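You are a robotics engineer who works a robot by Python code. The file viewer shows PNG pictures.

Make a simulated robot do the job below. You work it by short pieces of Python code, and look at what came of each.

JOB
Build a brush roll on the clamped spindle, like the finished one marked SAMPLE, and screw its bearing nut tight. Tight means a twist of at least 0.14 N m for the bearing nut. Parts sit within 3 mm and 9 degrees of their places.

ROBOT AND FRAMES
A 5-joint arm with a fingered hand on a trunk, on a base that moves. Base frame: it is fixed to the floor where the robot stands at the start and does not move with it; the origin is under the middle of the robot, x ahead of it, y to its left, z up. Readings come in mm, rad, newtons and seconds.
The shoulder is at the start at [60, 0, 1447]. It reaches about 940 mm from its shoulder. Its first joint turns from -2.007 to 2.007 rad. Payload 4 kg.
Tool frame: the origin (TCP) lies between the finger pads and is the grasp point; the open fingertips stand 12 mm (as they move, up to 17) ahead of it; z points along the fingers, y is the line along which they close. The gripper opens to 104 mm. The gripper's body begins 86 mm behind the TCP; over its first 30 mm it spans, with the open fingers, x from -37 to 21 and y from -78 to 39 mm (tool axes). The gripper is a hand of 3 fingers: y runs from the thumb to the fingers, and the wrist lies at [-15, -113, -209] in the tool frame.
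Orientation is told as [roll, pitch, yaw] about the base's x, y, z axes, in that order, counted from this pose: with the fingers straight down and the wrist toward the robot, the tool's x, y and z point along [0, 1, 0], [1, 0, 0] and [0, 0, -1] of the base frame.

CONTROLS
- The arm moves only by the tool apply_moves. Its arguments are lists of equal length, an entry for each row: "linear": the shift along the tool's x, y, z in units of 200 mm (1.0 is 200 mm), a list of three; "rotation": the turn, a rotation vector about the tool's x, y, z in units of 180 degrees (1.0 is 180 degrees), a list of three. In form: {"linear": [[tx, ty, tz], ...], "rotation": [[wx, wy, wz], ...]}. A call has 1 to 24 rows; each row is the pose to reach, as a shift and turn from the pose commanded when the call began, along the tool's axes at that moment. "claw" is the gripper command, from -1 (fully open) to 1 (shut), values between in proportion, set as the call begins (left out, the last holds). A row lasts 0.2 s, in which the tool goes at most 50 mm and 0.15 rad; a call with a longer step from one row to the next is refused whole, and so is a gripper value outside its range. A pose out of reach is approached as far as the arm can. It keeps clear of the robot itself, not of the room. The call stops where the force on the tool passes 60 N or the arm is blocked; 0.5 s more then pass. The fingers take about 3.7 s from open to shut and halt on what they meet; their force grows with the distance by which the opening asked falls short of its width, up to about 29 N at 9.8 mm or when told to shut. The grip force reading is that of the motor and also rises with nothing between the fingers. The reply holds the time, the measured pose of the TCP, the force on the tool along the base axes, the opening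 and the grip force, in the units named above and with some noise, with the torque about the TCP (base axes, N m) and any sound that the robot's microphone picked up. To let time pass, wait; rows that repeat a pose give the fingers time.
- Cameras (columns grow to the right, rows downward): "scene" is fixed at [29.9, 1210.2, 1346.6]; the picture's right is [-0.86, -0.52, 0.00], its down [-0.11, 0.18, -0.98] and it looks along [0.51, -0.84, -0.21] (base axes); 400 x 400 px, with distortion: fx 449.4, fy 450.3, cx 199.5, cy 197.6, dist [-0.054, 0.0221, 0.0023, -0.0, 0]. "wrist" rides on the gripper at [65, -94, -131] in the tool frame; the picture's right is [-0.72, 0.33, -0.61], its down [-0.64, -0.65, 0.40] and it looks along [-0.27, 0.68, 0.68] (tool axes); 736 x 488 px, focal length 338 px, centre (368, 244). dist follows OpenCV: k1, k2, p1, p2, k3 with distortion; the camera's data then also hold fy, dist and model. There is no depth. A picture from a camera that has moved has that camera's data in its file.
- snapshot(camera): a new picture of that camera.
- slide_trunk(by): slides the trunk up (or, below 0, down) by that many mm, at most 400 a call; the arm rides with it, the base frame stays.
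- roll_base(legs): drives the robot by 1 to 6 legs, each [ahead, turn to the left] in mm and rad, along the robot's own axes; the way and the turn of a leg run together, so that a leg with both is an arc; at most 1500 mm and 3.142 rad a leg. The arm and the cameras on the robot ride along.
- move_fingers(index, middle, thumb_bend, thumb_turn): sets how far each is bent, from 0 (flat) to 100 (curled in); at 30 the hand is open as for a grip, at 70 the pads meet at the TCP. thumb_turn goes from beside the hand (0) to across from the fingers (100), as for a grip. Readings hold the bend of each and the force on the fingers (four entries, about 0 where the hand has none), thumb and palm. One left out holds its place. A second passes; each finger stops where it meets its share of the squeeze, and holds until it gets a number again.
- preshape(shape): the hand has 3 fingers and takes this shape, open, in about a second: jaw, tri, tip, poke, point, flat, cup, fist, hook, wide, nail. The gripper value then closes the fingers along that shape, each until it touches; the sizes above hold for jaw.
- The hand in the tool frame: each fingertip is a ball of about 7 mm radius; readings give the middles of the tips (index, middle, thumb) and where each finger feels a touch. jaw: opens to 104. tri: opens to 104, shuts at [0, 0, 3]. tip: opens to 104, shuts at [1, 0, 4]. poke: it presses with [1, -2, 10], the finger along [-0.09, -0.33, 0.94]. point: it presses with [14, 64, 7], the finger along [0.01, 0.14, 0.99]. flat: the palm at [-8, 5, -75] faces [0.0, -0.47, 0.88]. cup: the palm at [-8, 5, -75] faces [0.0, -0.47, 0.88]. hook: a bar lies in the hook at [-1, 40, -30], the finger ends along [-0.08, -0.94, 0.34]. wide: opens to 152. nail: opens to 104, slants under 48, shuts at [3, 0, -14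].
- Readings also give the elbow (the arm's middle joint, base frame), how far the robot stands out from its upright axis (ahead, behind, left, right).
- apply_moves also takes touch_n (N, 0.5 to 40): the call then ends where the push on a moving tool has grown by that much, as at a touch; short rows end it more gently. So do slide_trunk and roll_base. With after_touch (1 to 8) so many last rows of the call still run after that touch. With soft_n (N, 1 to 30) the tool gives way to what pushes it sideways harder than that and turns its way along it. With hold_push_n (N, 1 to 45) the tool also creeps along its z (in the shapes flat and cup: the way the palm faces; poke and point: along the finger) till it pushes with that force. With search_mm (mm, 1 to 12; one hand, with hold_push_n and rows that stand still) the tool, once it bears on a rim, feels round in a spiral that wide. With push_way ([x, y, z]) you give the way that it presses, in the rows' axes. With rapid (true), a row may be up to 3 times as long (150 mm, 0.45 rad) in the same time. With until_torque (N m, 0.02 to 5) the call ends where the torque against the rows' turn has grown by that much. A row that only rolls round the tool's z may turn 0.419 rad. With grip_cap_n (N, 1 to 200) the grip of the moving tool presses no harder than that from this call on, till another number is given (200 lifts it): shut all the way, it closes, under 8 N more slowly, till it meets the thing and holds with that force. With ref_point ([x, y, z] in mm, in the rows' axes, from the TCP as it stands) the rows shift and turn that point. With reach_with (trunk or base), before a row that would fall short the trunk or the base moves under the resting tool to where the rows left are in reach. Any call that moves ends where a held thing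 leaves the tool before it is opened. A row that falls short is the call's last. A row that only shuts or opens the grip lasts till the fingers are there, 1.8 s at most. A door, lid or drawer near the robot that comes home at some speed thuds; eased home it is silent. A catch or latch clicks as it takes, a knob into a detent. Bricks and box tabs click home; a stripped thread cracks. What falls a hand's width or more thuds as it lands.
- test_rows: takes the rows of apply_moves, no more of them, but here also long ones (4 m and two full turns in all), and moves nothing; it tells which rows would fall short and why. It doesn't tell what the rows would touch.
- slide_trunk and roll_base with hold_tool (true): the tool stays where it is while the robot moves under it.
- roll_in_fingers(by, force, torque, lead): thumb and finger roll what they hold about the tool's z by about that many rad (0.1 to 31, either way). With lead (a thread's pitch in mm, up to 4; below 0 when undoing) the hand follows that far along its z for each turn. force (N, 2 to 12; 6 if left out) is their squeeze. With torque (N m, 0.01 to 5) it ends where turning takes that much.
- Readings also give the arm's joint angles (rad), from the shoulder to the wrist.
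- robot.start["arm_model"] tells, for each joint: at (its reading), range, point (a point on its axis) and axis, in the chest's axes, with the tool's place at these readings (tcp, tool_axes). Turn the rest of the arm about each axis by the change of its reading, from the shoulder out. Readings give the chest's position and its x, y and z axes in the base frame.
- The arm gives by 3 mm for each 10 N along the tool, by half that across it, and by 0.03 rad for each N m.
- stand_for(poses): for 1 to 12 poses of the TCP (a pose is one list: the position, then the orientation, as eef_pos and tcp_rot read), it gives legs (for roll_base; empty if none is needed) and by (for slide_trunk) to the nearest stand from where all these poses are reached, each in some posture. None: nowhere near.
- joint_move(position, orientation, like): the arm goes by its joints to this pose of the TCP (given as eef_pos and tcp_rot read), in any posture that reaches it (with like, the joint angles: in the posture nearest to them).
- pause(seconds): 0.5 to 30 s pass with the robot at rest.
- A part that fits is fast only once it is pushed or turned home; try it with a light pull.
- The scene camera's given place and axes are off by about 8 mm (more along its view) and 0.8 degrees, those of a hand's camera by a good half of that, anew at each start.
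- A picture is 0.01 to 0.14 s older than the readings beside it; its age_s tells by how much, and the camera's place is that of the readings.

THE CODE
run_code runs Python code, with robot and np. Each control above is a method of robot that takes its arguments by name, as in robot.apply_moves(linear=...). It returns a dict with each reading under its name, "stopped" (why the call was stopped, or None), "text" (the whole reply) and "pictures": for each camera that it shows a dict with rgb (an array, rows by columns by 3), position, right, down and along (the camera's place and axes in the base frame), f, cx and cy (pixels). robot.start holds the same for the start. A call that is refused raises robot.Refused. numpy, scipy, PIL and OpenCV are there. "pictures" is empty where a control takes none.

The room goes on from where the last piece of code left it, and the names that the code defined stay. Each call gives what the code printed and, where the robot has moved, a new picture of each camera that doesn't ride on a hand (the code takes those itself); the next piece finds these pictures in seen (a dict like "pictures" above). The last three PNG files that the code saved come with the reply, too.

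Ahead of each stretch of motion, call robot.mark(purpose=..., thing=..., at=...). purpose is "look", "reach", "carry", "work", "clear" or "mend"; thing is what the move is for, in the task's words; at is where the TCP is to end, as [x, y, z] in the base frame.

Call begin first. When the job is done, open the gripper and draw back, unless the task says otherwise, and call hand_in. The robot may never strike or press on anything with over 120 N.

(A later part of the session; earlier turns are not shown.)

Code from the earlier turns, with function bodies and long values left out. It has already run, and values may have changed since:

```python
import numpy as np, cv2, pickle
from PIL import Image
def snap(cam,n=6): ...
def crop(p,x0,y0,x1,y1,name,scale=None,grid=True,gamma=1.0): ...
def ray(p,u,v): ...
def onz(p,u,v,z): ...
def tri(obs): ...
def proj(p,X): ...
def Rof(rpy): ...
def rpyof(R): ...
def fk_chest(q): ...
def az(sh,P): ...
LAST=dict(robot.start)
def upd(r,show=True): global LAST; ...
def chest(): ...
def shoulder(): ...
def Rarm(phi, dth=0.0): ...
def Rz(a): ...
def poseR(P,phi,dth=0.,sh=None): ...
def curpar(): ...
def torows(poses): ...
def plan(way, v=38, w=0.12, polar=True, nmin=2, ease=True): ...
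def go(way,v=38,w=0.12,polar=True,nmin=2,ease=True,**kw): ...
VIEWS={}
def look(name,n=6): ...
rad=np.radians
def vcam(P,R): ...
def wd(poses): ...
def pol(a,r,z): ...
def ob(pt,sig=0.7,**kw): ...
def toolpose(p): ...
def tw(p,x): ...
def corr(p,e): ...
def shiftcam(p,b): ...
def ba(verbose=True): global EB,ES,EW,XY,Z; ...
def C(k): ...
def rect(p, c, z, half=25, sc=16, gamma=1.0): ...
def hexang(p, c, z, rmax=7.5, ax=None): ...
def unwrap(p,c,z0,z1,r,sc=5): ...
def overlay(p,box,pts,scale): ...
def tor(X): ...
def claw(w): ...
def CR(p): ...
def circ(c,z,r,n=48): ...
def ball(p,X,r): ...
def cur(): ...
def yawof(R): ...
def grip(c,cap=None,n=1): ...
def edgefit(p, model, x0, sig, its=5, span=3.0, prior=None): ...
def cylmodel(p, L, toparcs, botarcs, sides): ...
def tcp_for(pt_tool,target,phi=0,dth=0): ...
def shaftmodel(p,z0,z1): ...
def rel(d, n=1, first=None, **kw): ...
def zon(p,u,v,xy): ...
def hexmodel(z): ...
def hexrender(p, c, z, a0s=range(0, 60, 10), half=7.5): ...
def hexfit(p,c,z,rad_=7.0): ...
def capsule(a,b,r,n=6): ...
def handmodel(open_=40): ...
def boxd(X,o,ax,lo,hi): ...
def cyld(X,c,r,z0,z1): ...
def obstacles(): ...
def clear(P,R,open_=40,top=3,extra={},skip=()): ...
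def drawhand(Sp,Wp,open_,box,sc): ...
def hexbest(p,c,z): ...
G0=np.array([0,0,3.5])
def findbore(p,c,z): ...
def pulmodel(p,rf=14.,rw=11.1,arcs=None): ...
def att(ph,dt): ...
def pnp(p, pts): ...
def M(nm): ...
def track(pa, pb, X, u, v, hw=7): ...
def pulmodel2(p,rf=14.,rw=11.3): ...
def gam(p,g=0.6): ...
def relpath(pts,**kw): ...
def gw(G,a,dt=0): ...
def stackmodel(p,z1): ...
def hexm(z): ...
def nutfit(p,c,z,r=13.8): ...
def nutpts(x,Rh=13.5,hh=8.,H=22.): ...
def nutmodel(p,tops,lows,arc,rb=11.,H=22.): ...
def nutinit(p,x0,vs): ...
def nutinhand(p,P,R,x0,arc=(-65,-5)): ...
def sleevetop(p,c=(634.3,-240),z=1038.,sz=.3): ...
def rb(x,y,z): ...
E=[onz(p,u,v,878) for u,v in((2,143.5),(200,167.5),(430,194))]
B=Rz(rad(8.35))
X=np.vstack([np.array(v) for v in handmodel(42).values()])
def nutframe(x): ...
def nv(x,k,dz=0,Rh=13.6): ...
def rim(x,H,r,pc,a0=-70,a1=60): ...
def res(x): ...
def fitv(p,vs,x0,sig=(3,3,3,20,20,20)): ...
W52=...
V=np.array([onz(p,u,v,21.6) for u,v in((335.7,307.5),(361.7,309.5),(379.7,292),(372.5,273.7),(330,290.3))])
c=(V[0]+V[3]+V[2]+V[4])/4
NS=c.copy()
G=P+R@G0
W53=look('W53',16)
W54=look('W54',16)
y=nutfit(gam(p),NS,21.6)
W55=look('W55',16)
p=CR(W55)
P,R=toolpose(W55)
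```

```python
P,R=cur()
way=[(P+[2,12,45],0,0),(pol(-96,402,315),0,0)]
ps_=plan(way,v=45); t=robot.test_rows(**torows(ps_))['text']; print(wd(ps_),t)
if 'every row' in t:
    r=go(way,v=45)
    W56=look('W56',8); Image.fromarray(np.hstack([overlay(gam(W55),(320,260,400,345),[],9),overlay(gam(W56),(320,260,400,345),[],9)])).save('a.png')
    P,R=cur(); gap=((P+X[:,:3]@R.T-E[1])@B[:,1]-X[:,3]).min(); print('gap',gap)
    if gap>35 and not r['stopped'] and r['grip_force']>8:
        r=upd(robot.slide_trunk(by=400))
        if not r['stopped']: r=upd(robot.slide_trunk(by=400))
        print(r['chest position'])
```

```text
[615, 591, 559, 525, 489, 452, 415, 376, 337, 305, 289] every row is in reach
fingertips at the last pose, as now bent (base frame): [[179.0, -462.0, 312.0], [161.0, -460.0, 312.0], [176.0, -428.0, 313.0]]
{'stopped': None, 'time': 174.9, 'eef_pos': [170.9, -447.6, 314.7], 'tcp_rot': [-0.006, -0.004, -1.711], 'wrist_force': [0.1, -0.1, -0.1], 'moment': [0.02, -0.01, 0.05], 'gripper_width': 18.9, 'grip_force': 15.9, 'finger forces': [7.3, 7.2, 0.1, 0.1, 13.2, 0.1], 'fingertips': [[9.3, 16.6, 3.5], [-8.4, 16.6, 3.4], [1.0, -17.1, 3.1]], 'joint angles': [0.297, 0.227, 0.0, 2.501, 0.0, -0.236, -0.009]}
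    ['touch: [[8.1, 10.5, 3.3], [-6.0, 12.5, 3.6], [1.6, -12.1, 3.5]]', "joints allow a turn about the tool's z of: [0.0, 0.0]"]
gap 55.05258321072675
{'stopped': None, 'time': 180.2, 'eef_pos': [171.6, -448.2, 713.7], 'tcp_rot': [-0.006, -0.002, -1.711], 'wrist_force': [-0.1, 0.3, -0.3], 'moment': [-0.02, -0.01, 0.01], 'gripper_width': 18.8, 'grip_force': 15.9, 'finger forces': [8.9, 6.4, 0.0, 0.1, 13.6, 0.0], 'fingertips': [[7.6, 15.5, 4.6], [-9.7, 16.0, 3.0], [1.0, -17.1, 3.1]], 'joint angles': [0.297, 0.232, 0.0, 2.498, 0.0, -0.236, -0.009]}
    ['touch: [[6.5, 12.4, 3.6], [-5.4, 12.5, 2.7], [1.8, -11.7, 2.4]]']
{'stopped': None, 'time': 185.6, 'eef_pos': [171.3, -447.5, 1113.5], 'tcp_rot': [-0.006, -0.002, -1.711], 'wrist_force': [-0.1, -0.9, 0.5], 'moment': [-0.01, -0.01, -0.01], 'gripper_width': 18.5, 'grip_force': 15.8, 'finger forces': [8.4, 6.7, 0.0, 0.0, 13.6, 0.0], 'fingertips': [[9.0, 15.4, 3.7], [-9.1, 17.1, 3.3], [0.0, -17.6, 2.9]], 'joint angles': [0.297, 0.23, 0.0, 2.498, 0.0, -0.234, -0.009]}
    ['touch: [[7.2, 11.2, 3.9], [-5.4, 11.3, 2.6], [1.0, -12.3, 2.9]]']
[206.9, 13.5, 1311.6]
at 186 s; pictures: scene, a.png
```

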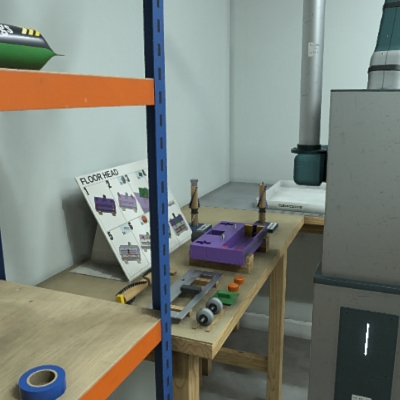

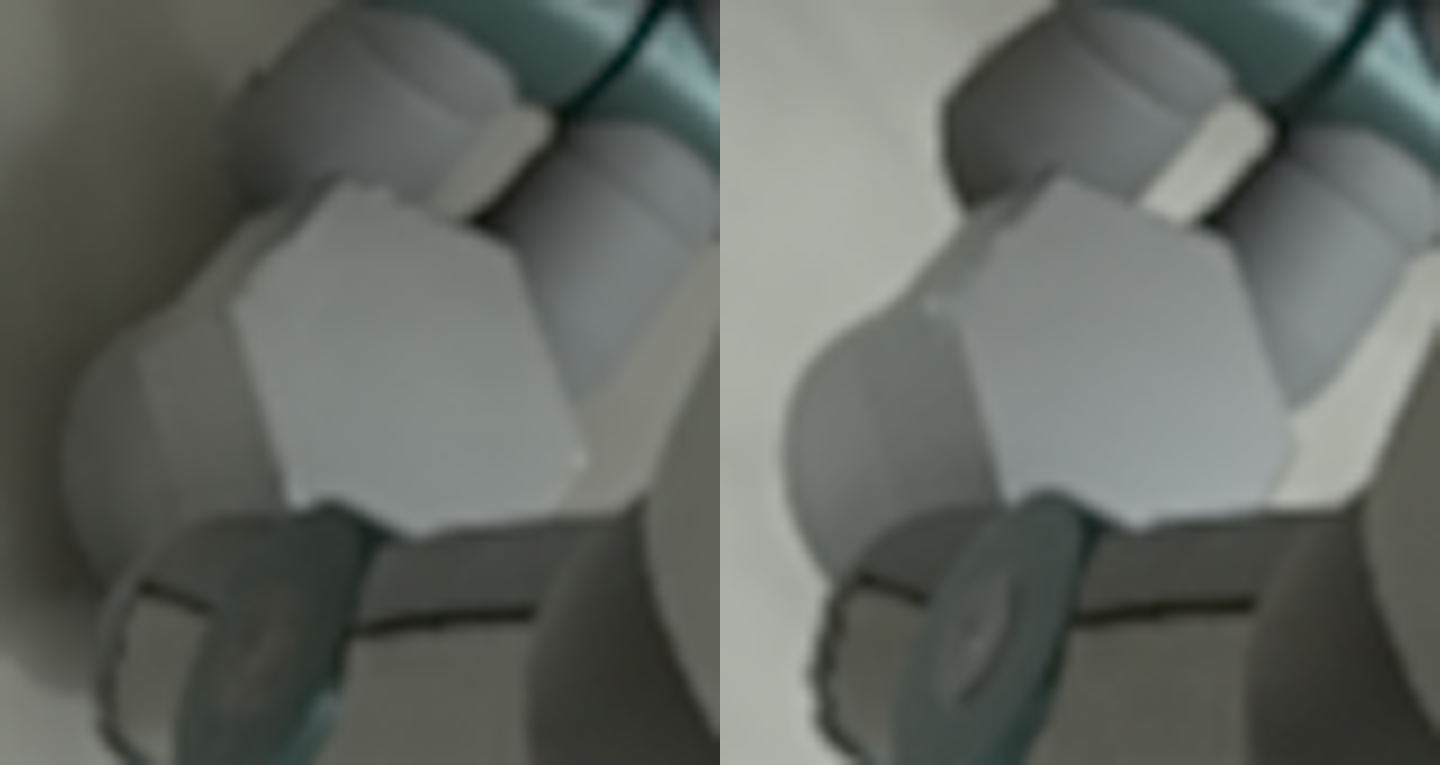

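```python
NB=np.array([0.7,1.0,19.7]); Pend=tcp_for(NB,[634.5,-239.5,1076])
way=[(pol(-55,430,1118),0,0),(Pend,0,0)]
ps_=plan(way,v=47); t=robot.test_rows(**torows(ps_))['text']; print(len(ps_),t)
if 'every row' in t:
    robot.mark(purpose='carry',thing='bearing nut',at=[634,-240,1065]); go(way,v=47)
    W57=look('W57',20); crop(W57,270,265,410,375,'a.png',gamma=0.7); print(cur()[0],Pend); crop(W57,0,0,736,488,'b.png',scale=2)
    S57=snap('scene',16); crop(S57,240,140,290,200,'c.png')
```

```text
14 every row is in reach
fingertips at the last pose, as now bent (base frame): [[652.0, -238.0, 1092.0], [645.0, -255.0, 1093.0], [620.0, -232.0, 1093.0]]
{'stopped': None, 'time': 189.3, 'eef_pos': [634.7, -237.8, 1095.3], 'tcp_rot': [-0.001, 0.001, -0.463], 'wrist_force': [-0.3, 0.2, 0.1], 'moment': [-0.05, -0.01, 0.0], 'gripper_width': 18.1, 'grip_force': 16.2, 'finger forces': [8.4, 8.0, 0.1, 0.1, 13.6, 0.0], 'fingertips': [[9.0, 15.4, 3.7], [-7.7, 16.3, 3.9], [0.0, -17.6, 2.9]], 'joint angles': [-0.956, 0.389, 0.0, 2.318, 0.0, -0.209, 0.0]}
    ['touch: [[6.7, 11.3, 4.5], [-4.9, 12.2, 4.3], [2.0, -11.5, 3.0]]', "joints allow a turn about the tool's z of: [0.0, 0.0]"]
[ 634.142 -238.649 1094.917] [ 633.292 -239.674 1095.7  ]
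at 189 s; pictures: scene, a.png, b.png, c.png
```

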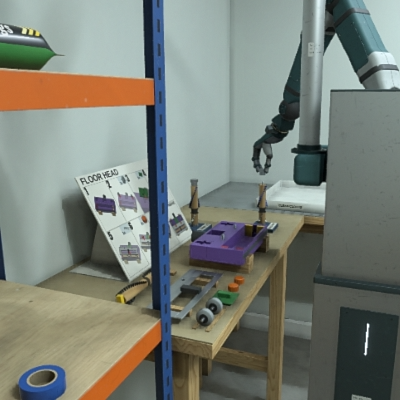

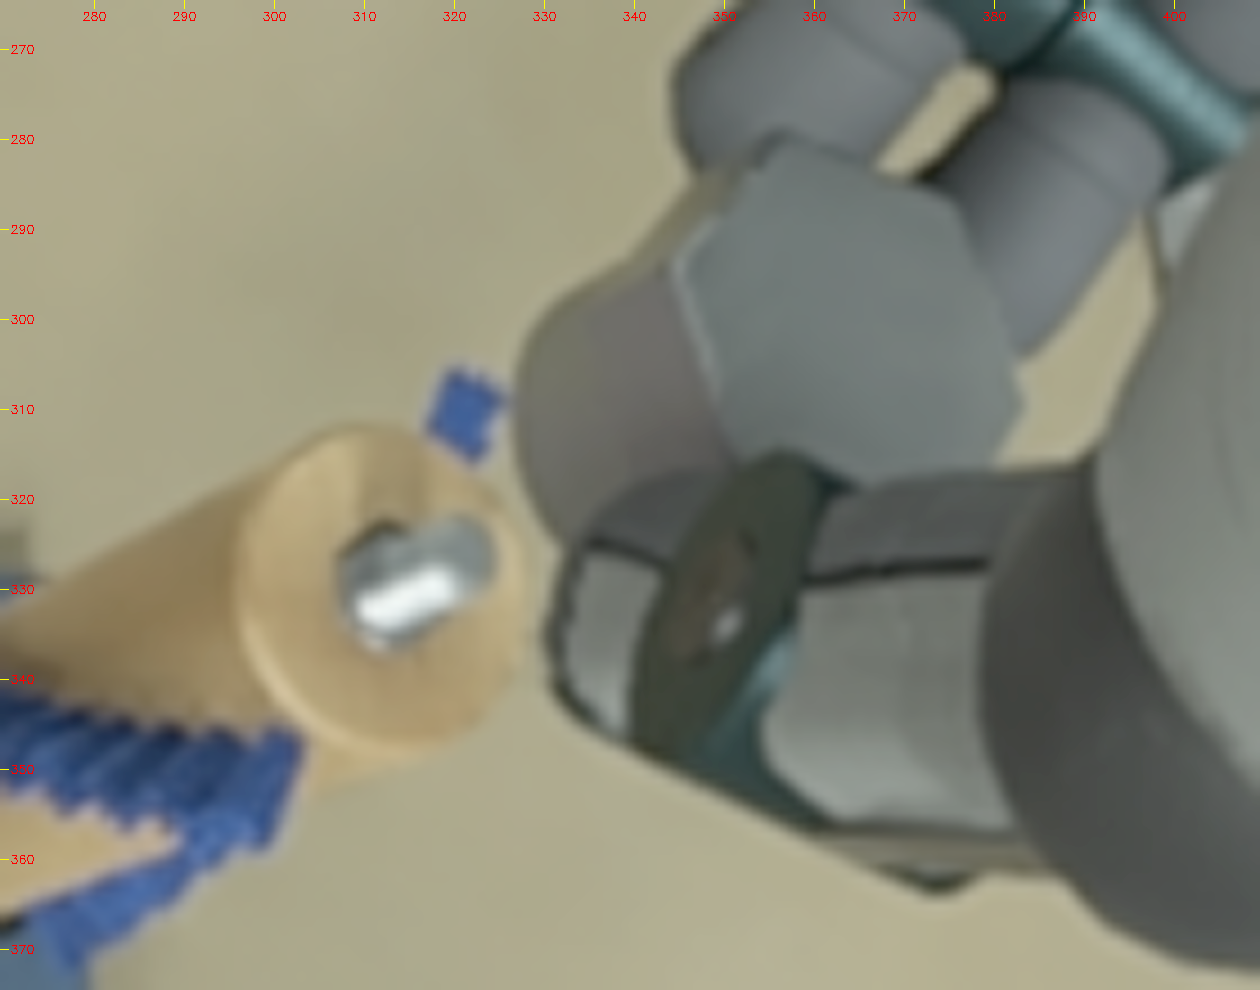

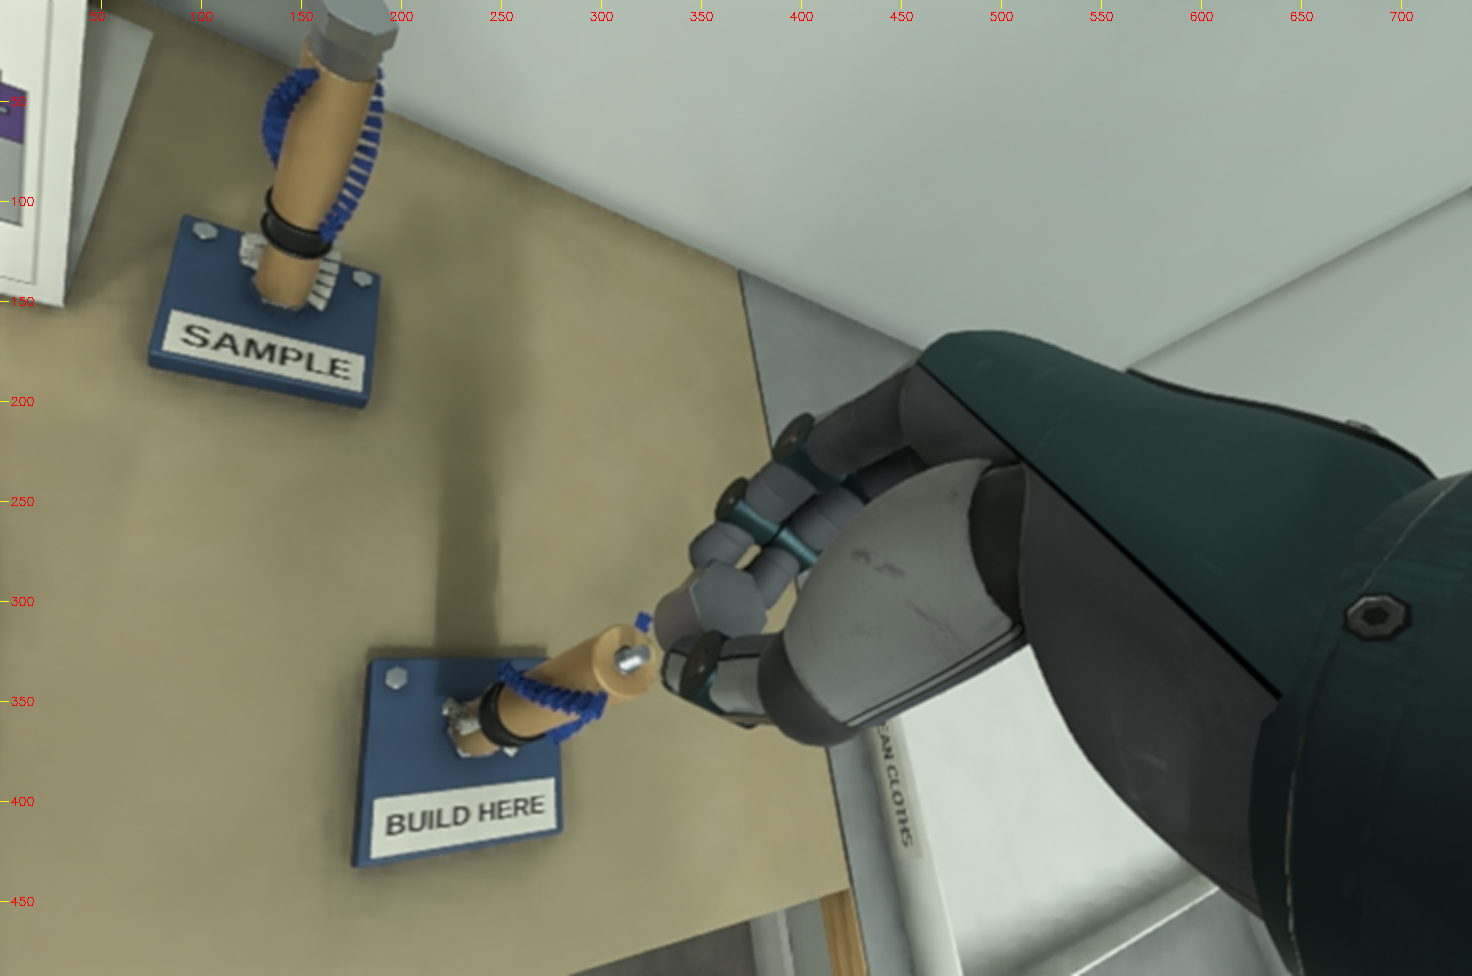

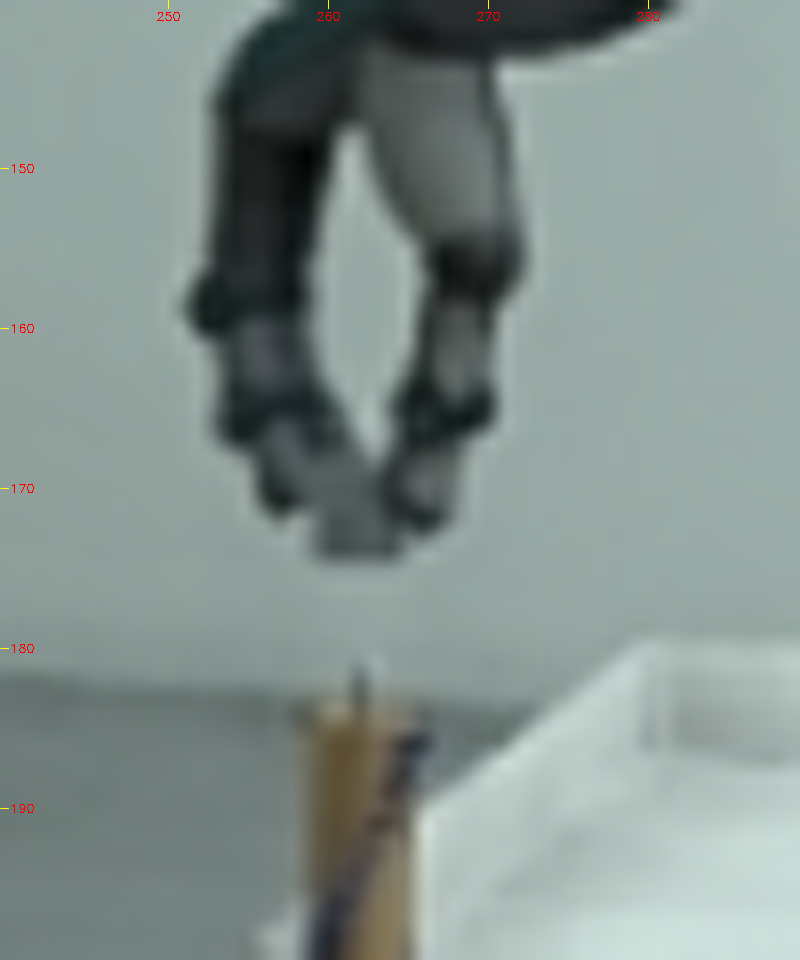

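```python
def fkpos(Wp):
    st=Wp['state']; Pf,Rf,_=fk_chest(st['joint angles']); return np.array(st['chest position'])+np.array(st['chest axes']).T@Pf
for k in('W22','W31','W38','W45','W54','W55','W57'): print(k,toolpose(VIEWS[k])[0],VIEWS[k]['state']['eef_pos'],fkpos(VIEWS[k]))
def arcmodel(p,z,a0,a1):
    def m(x):
        d=p['position'][:2]-x[:2]; t=np.arctan2(d[1],d[0])+rad(np.arange(a0,a1,4)); return [np.c_[x[0]+x[2]*np.cos(t),x[1]+x[2]*np.sin(t),np.full(len(t),z)]]
    return m
p=gam(CR(W55),0.7); P,R=toolpose(W55)
y=edgefit(p,arcmodel(p,0.2,-72,25),[*(P+R@NB)[:2],10.7],[3,3,.1]); print('floor bottom',y,R.T@(np.r_[y[0][:2],0]-P))
V=np.array([onz(p,u,v,21.6) for u,v in((345,293.7),(384.7,311),(376.7,287),(357.5,279.3))]); print('floor top',R.T@((V[0]+V[1])/2-P),np.linalg.norm(V[0]-V[1]))
p=gam(CR(W57),0.8); P,R=toolpose(W57); zb=P[2]-19.3
for sg in(.05,2):
    y=edgefit(p,arcmodel(p,zb+.2,-76,28),[*(P+R@NB)[:2],10.7],[3,3,sg]); print('bottom',y,R.T@(np.r_[y[0][:2],zb]-P))
    if sg<1: yb=y[0]
V=np.array([onz(p,u,v,zb+21.6) for u,v in((343.8,294),(383.7,310))]); print('top',V.mean(0),np.linalg.norm(V[0]-V[1]))
ms=cylmodel(p,80,[(60,150),(200,268),(-60,-10)],[],[(-1,0.05,0.7)]); xs,sd,okf,md=edgefit(p,ms,[*onz(p,312.3,329.8,1038.3)[:2],1038.3,0,0,11.9],[3,3,.05,.3,.3,0.3]); print('sleeve',xs,okf,md)
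print('tip',onz(p,321.3,326.3,1049.4))
f=pnp(p,[(M('sp/tip'),321.3,326.3,.5),(M('pl1/plate'),179,433.3,.8),(M('pl2/plate'),281,415.7,.8),(M('pl3/plate'),185.3,330,.8),(M('tb/table'),369.5,135,1.5),(M('tc/table'),424.5,444.3,2),(M('sl4/plate'),190.5,137.5,1.5)]); print(f(M('sp/tip')))
Image.fromarray(overlay(p,(285,270,395,360),[(l,(255,0,0)) for l in ms(xs)]+[(circ(yb,zb,10.7),(0,255,0)),(circ(onz(p,321.3,326.3,1049.4),1049.4,2.5),(0,0,255))],11)).save('a.png')
g=S57['f32'].mean(2); print(np.round(g[173:177,256:269])); print(np.round(g[179:190,256:269]))
```

```text
W22 [ 636.118 -237.89  1062.062] [635.8, -238.9, 1062.6] [ 634.827 -239.973 1061.605]
W31 [ 635.302 -238.979 1030.985] [635.1, -238.4, 1031.1] [ 634.885 -237.393 1031.452]
W38 [ 637.583 -234.777 1090.981] [637.2, -235.8, 1093.4] [ 637.311 -235.237 1093.286]
W45 [ 120.035 -710.354   11.749] [120.6, -711.9, 11.7] [ 119.857 -712.04    12.834]
W54 [ 118.313 -711.953   21.607] [119.2, -711.6, 22.0] [ 118.419 -711.674   23.074]
W55 [ 118.08  -710.119   18.863] [119.1, -711.2, 19.3] [ 118.5   -711.198   20.352]
W57 [ 634.142 -238.649 1094.917] [634.7, -237.8, 1095.3] [ 633.508 -238.131 1096.194]
floor bottom (array([ 119.343, -711.661,   10.7  ]), array([0.135, 0.154, 0.099]), np.float64(0.96), np.float64(0.0904670659981664)) [ 1.484  1.34  18.862]
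floor top [ 1.327  1.33  -2.738] 26.611263367401897
bottom (array([ 636.06 , -237.983,   10.702]), array([0.134, 0.096, 0.05 ]), np.float64(0.9615384615384616), np.float64(0.08924870246006528)) [ 1.48   1.447 19.296]
bottom (array([ 636.077, -238.173,   10.867]), array([0.136, 0.611, 0.531]), np.float64(0.9615384615384616), np.float64(0.08421697666386212)) [ 1.318  1.548 19.296]
top [ 636.177 -237.675 1097.217] 26.667760525364724
sleeve [ 635.751 -240.449 1038.3      0.045   -0.036   11.774] 0.9245283018867925 0.35774062582148103
tip [ 634.976 -240.056 1049.4  ]
pnp [ 0.293  0.428  0.368 -1.813  2.214 -1.451] res [ 0.1  0.3 -0.5  0.2 -0.1 -0.6  1.2 -0.3 -0.2 -0.4 -0.8  0.3 -1.   0.1]
[ 635.008 -240.297 1049.113]
[[155. 155. 159. 122.  84.  78.  85.  88.  79. 104. 100. 136. 160.]
 [153. 155. 155. 124.  89.  82.  87.  88.  86. 133. 160. 160. 159.]
 [154. 154. 155. 150. 140. 140. 141. 141. 143. 156. 159. 157. 157.]
 [154. 154. 155. 157. 159. 161. 161. 161. 160. 160. 157. 157. 158.]]
[[148. 148. 150. 152. 154. 156. 157. 158. 156. 157. 155. 154. 155.]
 [146. 144. 146. 149. 149. 153. 155. 156. 152. 152. 150. 150. 152.]
 [145. 143. 144. 147. 149. 150. 141. 164. 153. 150. 149. 149. 149.]
 [137. 138. 141. 144. 146. 145. 112. 151. 151. 150. 149. 148. 149.]
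 [112. 119. 120. 119. 126. 129.  95. 132. 132. 131. 130. 134. 137.]
 [104. 109.  94.  96. 125. 127.  95. 124. 120. 116. 101. 111. 114.]
 [109. 112. 100.  90.  98.  94.  90. 113. 115. 109.  96. 110. 109.]
 [115. 117. 115.  99.  82.  74.  81.  96.  81.  54.  68. 110. 111.]
 [119. 118. 115.  97.  81.  75.  83.  98.  82.  68. 101. 119. 116.]
 [121. 121. 118.  96.  80.  76.  86.  94.  70.  66. 118. 122. 133.]
 [121. 122. 120.  96.  79.  76.  86.  87.  63.  85. 123. 154. 181.]]
at 189 s; pictures: a.png
```

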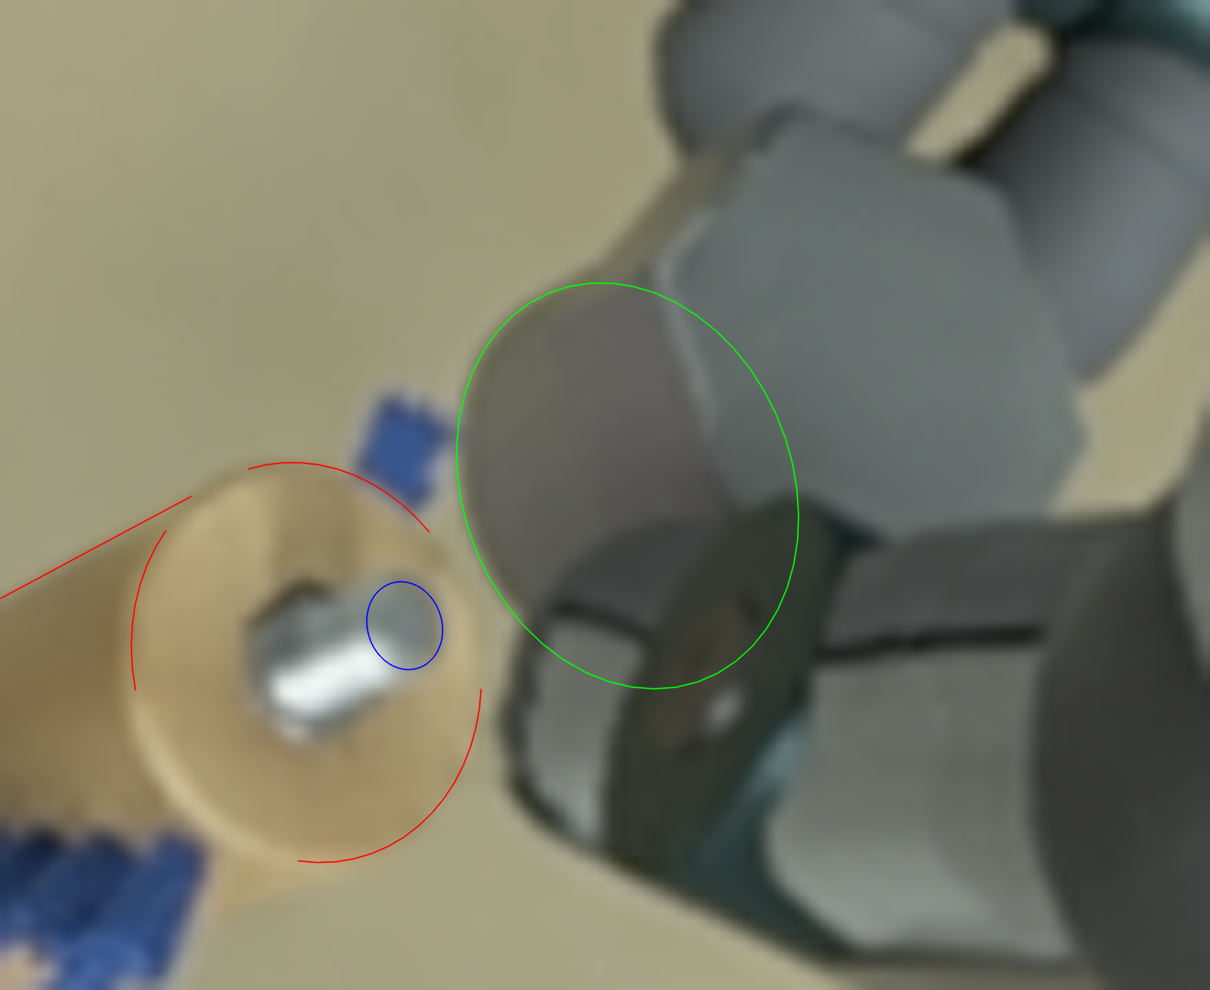

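```python
NB=R.T@(np.array([636.4,-238.6,1074.7])-P); TIP57=np.array([635.0,-240.1,1049.4]); p57=CR(W57)
def slv(p):
    ms=cylmodel(p,80,[(-66,-5)],[],[(-1,0.05,0.7)]); return edgefit(gam(p,0.8),ms,[635.5,-240.4,1038.3,0,0,11.85],[3,3,.01,.01,.01,0.01])[0]
REF57=[(onz(p57,u,v,z),u,v,s) for u,v,z,s in((198,338.3,894,.3),(179,433.3,890.5,.5),(281,415.7,890.5,.5),(186,399,890.5,.5),(369.5,135,878,.5),(181,139,894,.4),(102.5,115.3,894,.4),(182,203,880,.5),(424.5,444.3,878,.7))]
s57=slv(p57)
def where(Wp):
    p=CR(Wp); P,R=toolpose(Wp); f=pnp(p,[(X,*track(p57,p,X,u,v),s) for X,u,v,s in REF57]); t=f(TIP57); b=P+R@NB
    s=slv(p); o,d=ray(p,*proj(p,s[:3])); zz=f(s57[:3])[2]; s2=o+d*(zz-o[2])/d[2]
    print('nut',b,'tip-nut by plate',t-b,'by sleeve',(TIP57+s2-s57[:3]-b)[:2]); return t-b
r=rel([-1.4,-1.5,-22.3],n=3)
W58=look('W58',16); d=where(W58); crop(W58,270,265,410,375,'a.png',gamma=0.7)
```

```text
{'stopped': None, 'time': 190.4, 'eef_pos': [633.9, -240.1, 1074.4], 'tcp_rot': [-0.003, 0.001, -0.465], 'wrist_force': [-0.1, 0.3, -0.2], 'moment': [0.01, 0.0, -0.01], 'gripper_width': 19.0, 'grip_force': 15.8, 'finger forces': [9.6, 7.1, 0.0, 0.0, 14.2, 0.1], 'fingertips': [[8.2, 15.4, 3.4], [-8.6, 14.9, 4.5], [1.4, -17.1, 2.8]], 'joint angles': [-0.953, 0.452, 0.0, 2.313, 0.0, -0.269, -0.003]}
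    ['touch: [[8.2, 11.4, 3.6], [-5.3, 12.1, 3.0], [3.0, -12.9, 2.7]]', "joints allow a turn about the tool's z of: [0.0, 0.0]"]
pnp [-0.17  -0.426  0.438  1.038 -1.798  4.669] res [ 0.2 -0.7 -0.1  0.4  0.1  0.2 -0.3 -0.   0.2  0.1 -0.2 -0.3  0.3  0.3 -0.4  0.4  0.   0.2]
nut [ 636.049 -240.754 1053.871] tip-nut by plate [-1.307  0.182 -4.032] by sleeve [-0.338 -0.727]
at 190 s; pictures: scene, a.png
```

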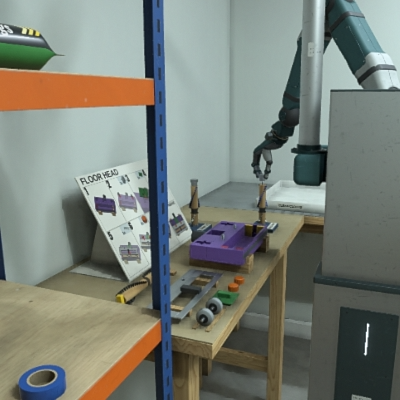

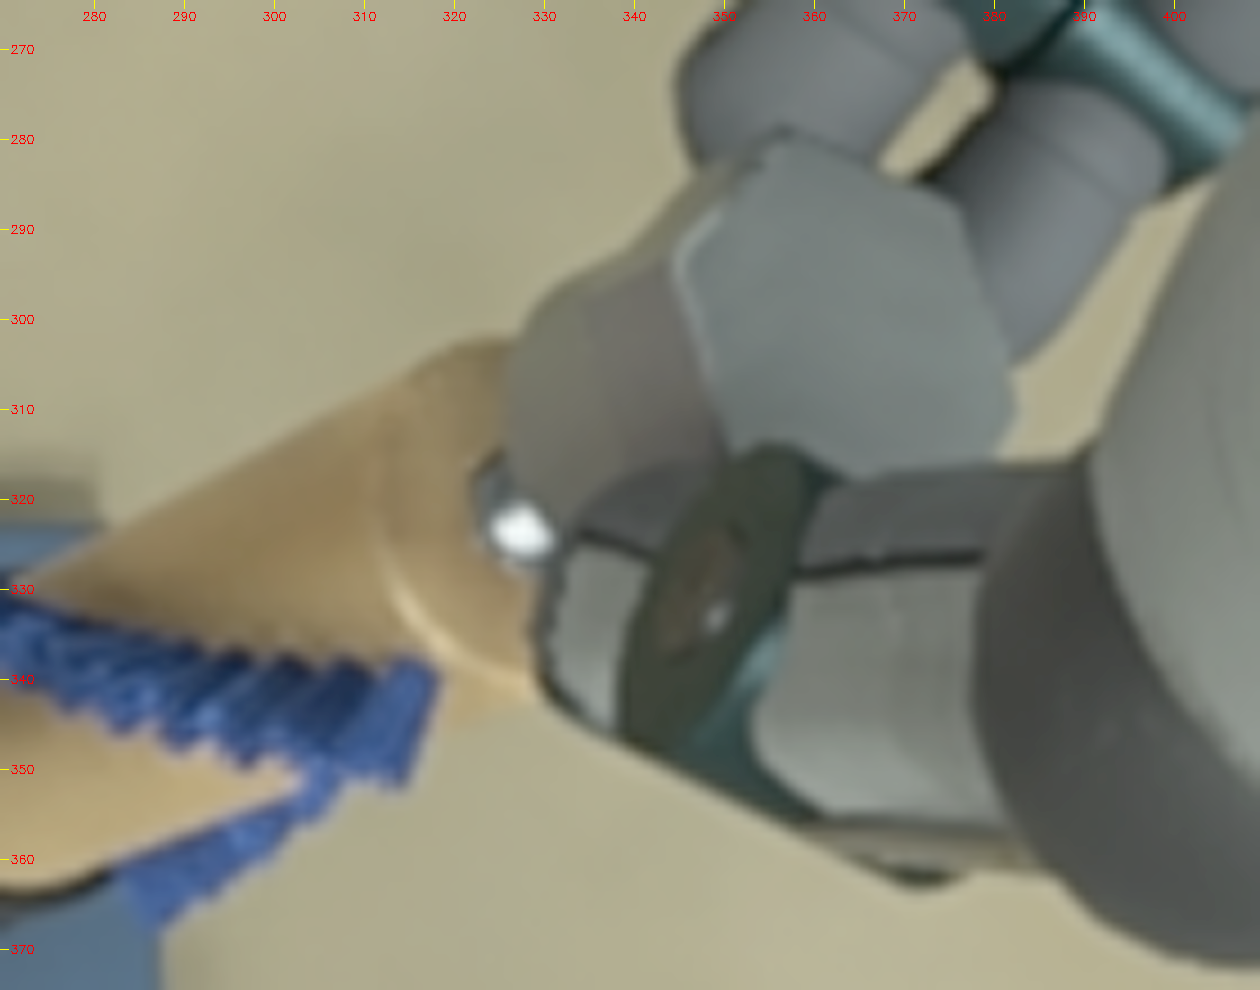

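```python
r=rel([0,0,-14],n=11,first=[-1.0,-0.4,0],touch_n=2)
W59=look('W59',16); d=where(W59); crop(W59,270,265,410,375,'a.png',gamma=0.7)
S59=snap('scene',16); crop(S59,240,150,290,200,'c.png')
```

```text
{'stopped': "stopped in row 8: the force on the tool changed by as much as was asked; the commanded pose now lies on the row's line, as far along as the tool got", 'time': 192.5, 'eef_pos': [632.1, -240.5, 1064.5], 'tcp_rot': [-0.004, 0.0, -0.467], 'wrist_force': [-1.0, 0.0, -0.5], 'moment': [-0.01, 0.03, 0.01], 'gripper_width': 19.3, 'grip_force': 15.9, 'finger forces': [9.2, 7.1, 0.0, 0.0, 14.6, 0.1], 'fingertips': [[8.2, 15.4, 3.4], [-7.5, 15.1, 2.7], [0.8, -17.9, 3.4]], 'joint angles': [-0.951, 0.478, 0.0, 2.313, 0.0, -0.293, -0.005]}
    ['touch: [[8.5, 10.8, 3.3], [-4.9, 12.7, 2.8], [3.0, -13.3, 2.8]]', "joints allow a turn about the tool's z of: [0.0, 0.0]", "stopped in row 8: the force on the tool changed by as much as was asked; the commanded pose now lies on the row's line, as far along as the tool got"]
pnp [-0.43   0.824  0.415  0.637 -1.9    0.799] res [ 0.5 -0.9 -0.1  0.4  0.3  0.2 -0.5  0.2  0.1  0.   0.  -0.1  0.3  0.1 -1.   0.7 -0.2 -0.2]
nut [ 634.518 -239.524 1044.785] tip-nut by plate [-0.042  0.217  5.032] by sleeve [ 1.187 -1.162]
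at 192 s; pictures: scene, a.png, c.png
```

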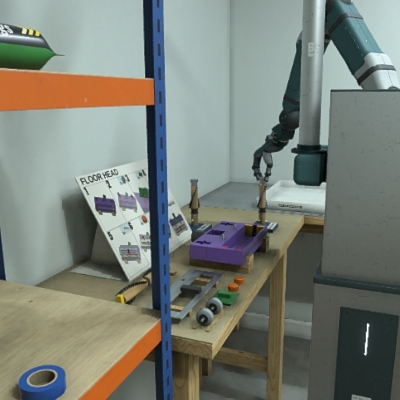

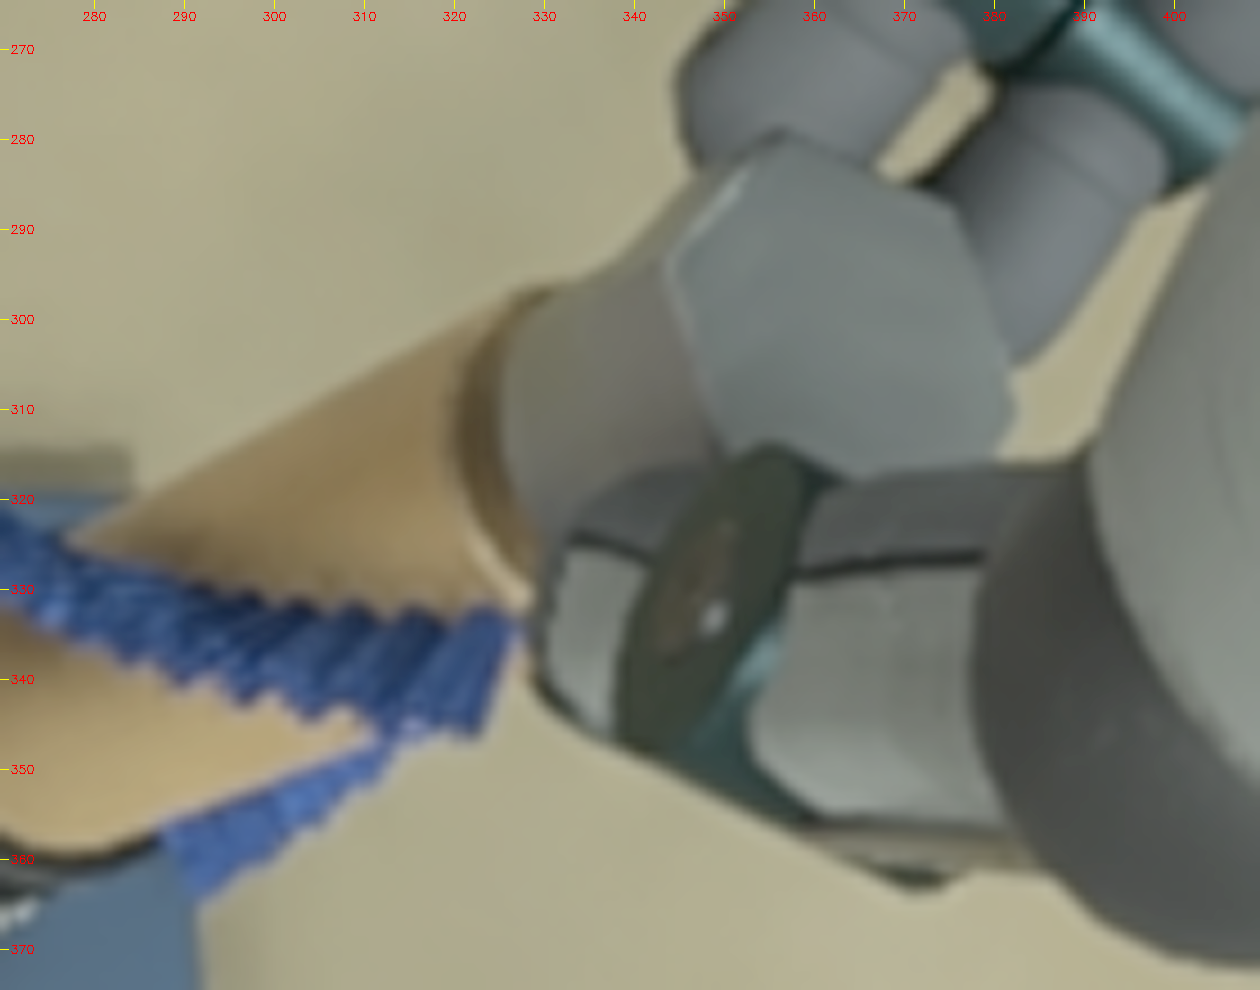

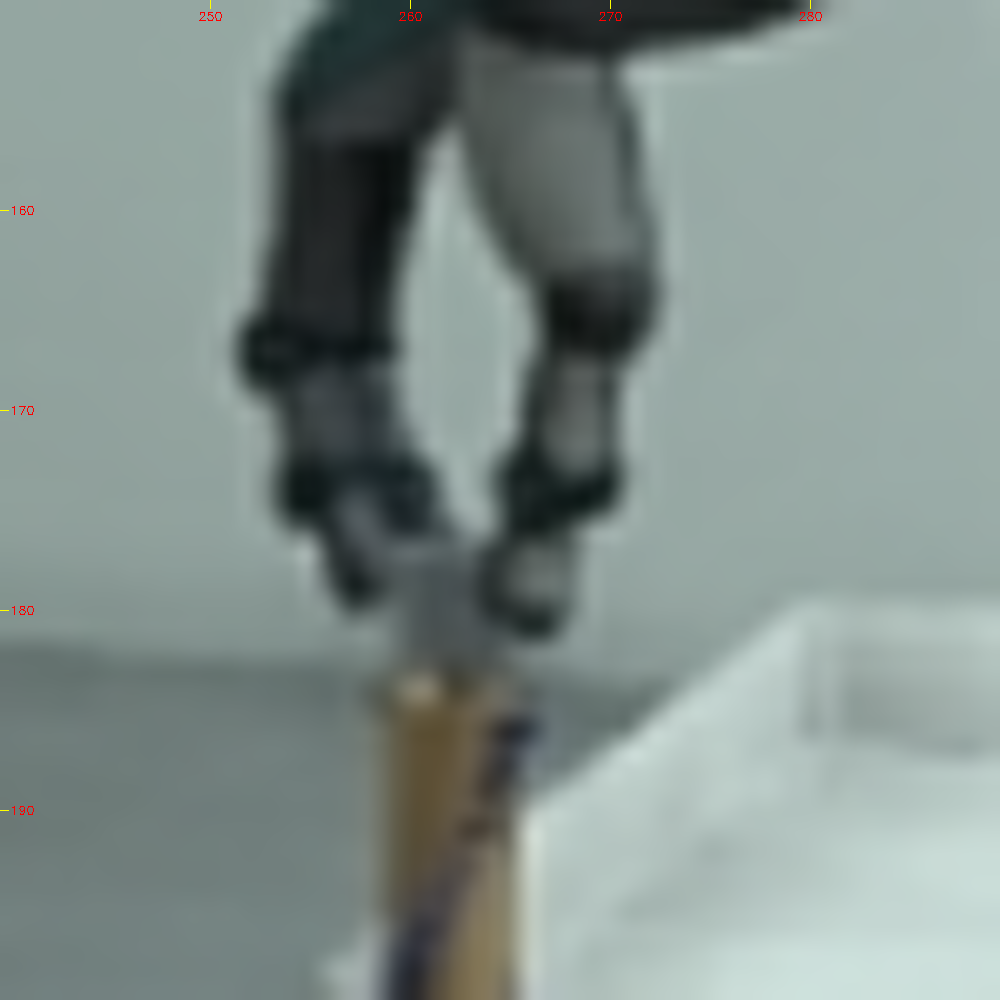

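```python
W60=look('w60',4)
S60=snap('scene',4)
crop(W60,240,235,440,405,'a.png',5,0.8)
crop(S60,170,130,300,250,'b.png',7,0.8)
print(cur())
```

```text
(array([ 632.265, -239.532, 1065.002]), array([[ 0.45 ,  0.893, -0.002],
       [ 0.893, -0.45 , -0.002],
       [-0.003, -0.001, -1.   ]]))
at 192 s; pictures: a.png, b.png
```

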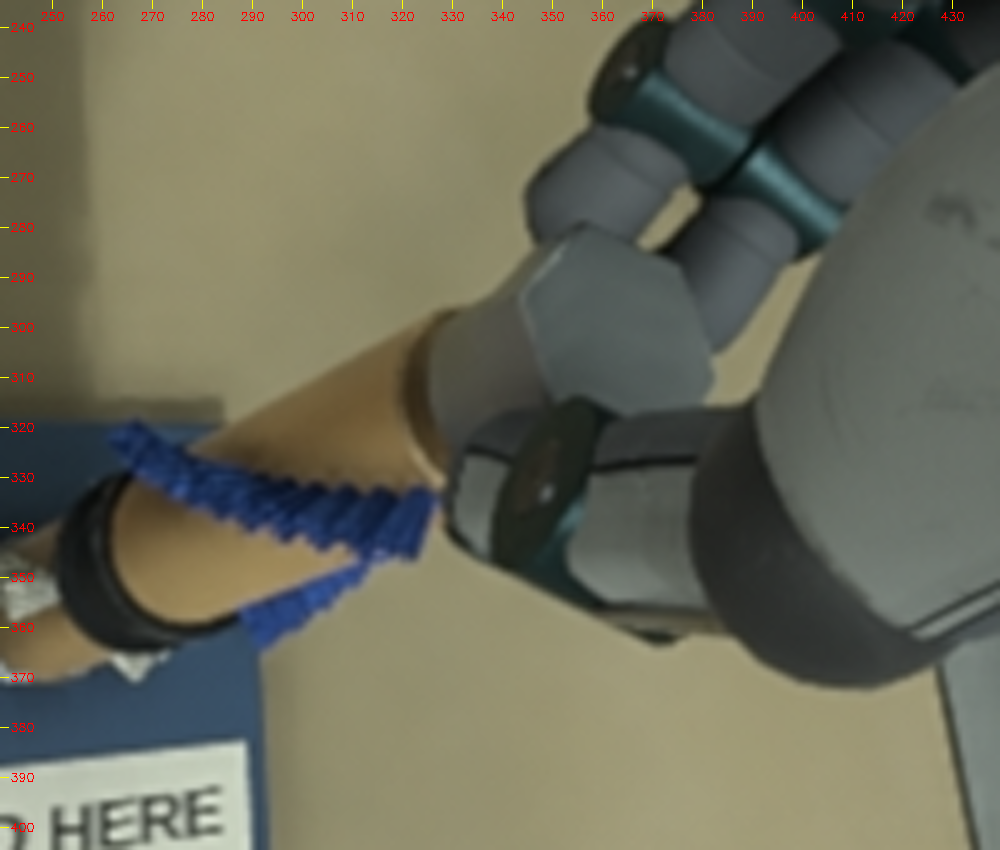

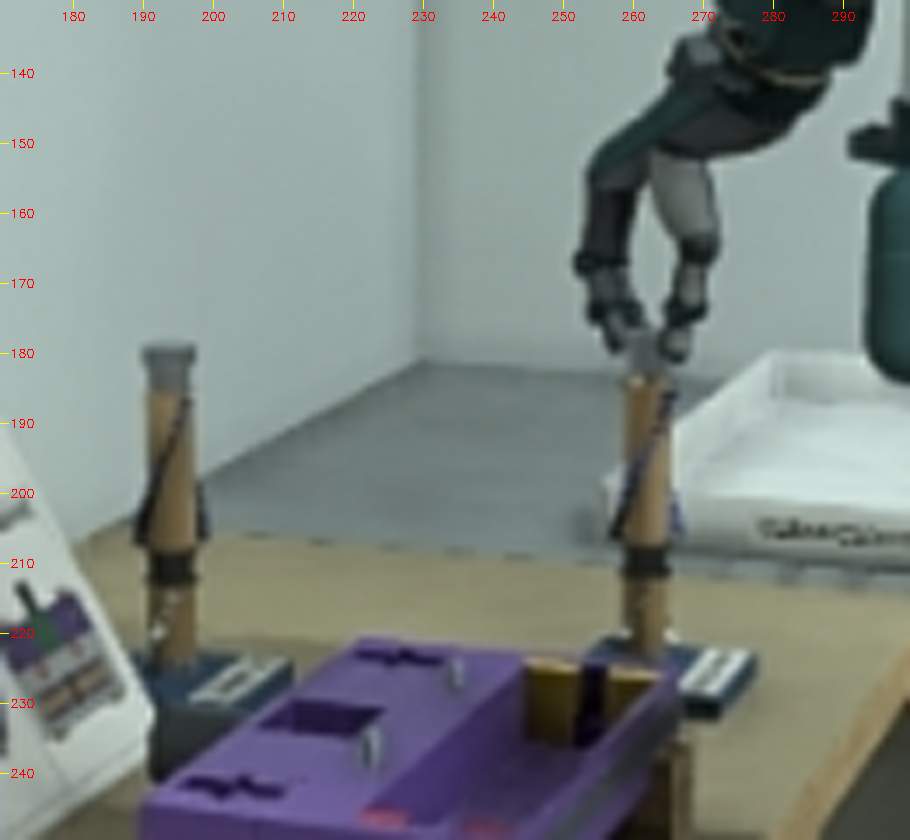

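```python
print(LAST['text'])
print('sleeve',slv(W60))
for z in (1063,1064.5,1066,1067.5):
    print(z,nutfit(W60,[634.7,-239.8],z,13.3))
```

```text
time: 192.5
eef_pos: [632.1, -240.5, 1064.5]
tcp_rot: [-0.004, 0.0, -0.467]
wrist_force: [-1.0, 0.0, -0.5]
moment: [-0.01, 0.03, 0.01]
gripper_width: 19.3
grip_force: 15.9
shape: tri
bend: [64.0, 64.0, 63.0, 100.0]
finger forces: [9.2, 7.1, 0.0, 0.0, 14.6, 0.1]
fingertips: [[8.2, 15.4, 3.4], [-7.5, 15.1, 2.7], [0.8, -17.9, 3.4]]
touch: [[8.5, 10.8, 3.3], [-4.9, 12.7, 2.8], [3.0, -13.3, 2.8]]
joint angles: [-0.951, 0.478, 0.0, 2.313, 0.0, -0.293, -0.005]
elbow: [384.7, -131.2, 1593.8]
joints allow a turn about the tool's z of: [0.0, 0.0]
trunk travel left (down, up): [-824.0, 166.0]
robot x, y, heading: [208.9, 12.3, -1.424]
stands out: [359.0, 286.0, 430.0, 326.0]
chest position: [207.1, 13.8, 1311.6]
chest axes: [[0.1496, -0.9888, 0.0], [0.9888, 0.1496, -0.0002], [0.0001, 0.0001, 1.0]]
stopped in row 8: the force on the tool changed by as much as was asked; the commanded pose now lies on the row's line, as far along as the tool got
sleeve [ 637.927 -242.863 1038.3      0.       0.      11.85 ]
1063 (array([ 636.508, -242.312,   43.288,   14.193]), np.float64(0.6875), np.float64(0.25031869826186887))
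1064.5 (array([ 636.58 , -241.349,   20.313,   13.566]), np.float64(0.7708333333333334), np.float64(0.30290142147250015))
1066 (array([ 635.995, -240.1  ,   20.703,   13.26 ]), np.float64(0.7916666666666666), np.float64(0.3163108093317065))
1067.5 (array([ 635.492, -238.882,   22.539,   13.03 ]), np.float64(0.7916666666666666), np.float64(0.2532851703246582))
at 192 s; pictures: none, as the robot has not moved
```

```python
robot.mark(purpose='clear',thing='bearing nut',at=[632,-240,1064.5])
grip(claw(32),200,2)
W61=look('w61',4); S61=snap('scene',4)
crop(W61,240,235,440,405,'a.png',5,0.8)
crop(S61,170,130,300,250,'b.png',7,0.8)
for z in (1063,1064.5,1066,1067.5):
    print(z,nutfit(W61,[635.7,-239.8],z,13.3))
```

```text
{'stopped': None, 'time': 193.7, 'eef_pos': [632.6, -240.4, 1065.6], 'tcp_rot': [-0.002, 0.0, -0.467], 'wrist_force': [0.1, 0.2, 0.1], 'moment': [0.0, -0.05, -0.01], 'gripper_width': 31.8, 'grip_force': 0.1, 'finger forces': [0.0, 0.0, 0.0, 0.0, 0.1, 0.0], 'fingertips': [[8.8, 22.5, 4.1], [-9.2, 22.6, 4.7], [0.4, -23.5, 2.6]], 'joint angles': [-0.951, 0.48, 0.0, 2.311, 0.0, -0.293, -0.003]}
    ['mean force: [0.03, 0.14, -0.18]', "joints allow a turn about the tool's z of: [0.0, 0.0]"]
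1063 (array([ 636.761, -241.123,   16.542,   14.827]), np.float64(0.6458333333333334), np.float64(0.22670700802189267))
1064.5 (array([ 637.139, -241.044,   20.061,   13.058]), np.float64(0.9375), np.float64(0.1435771527685042))
1066 (array([ 636.501, -239.9  ,   20.35 ,   12.926]), np.float64(0.9375), np.float64(0.15989745993172533))
1067.5 (array([ 635.839, -238.741,   20.382,   12.778]), np.float64(0.9375), np.float64(0.12211497177482755))
at 194 s; pictures: scene, a.png, b.png
```

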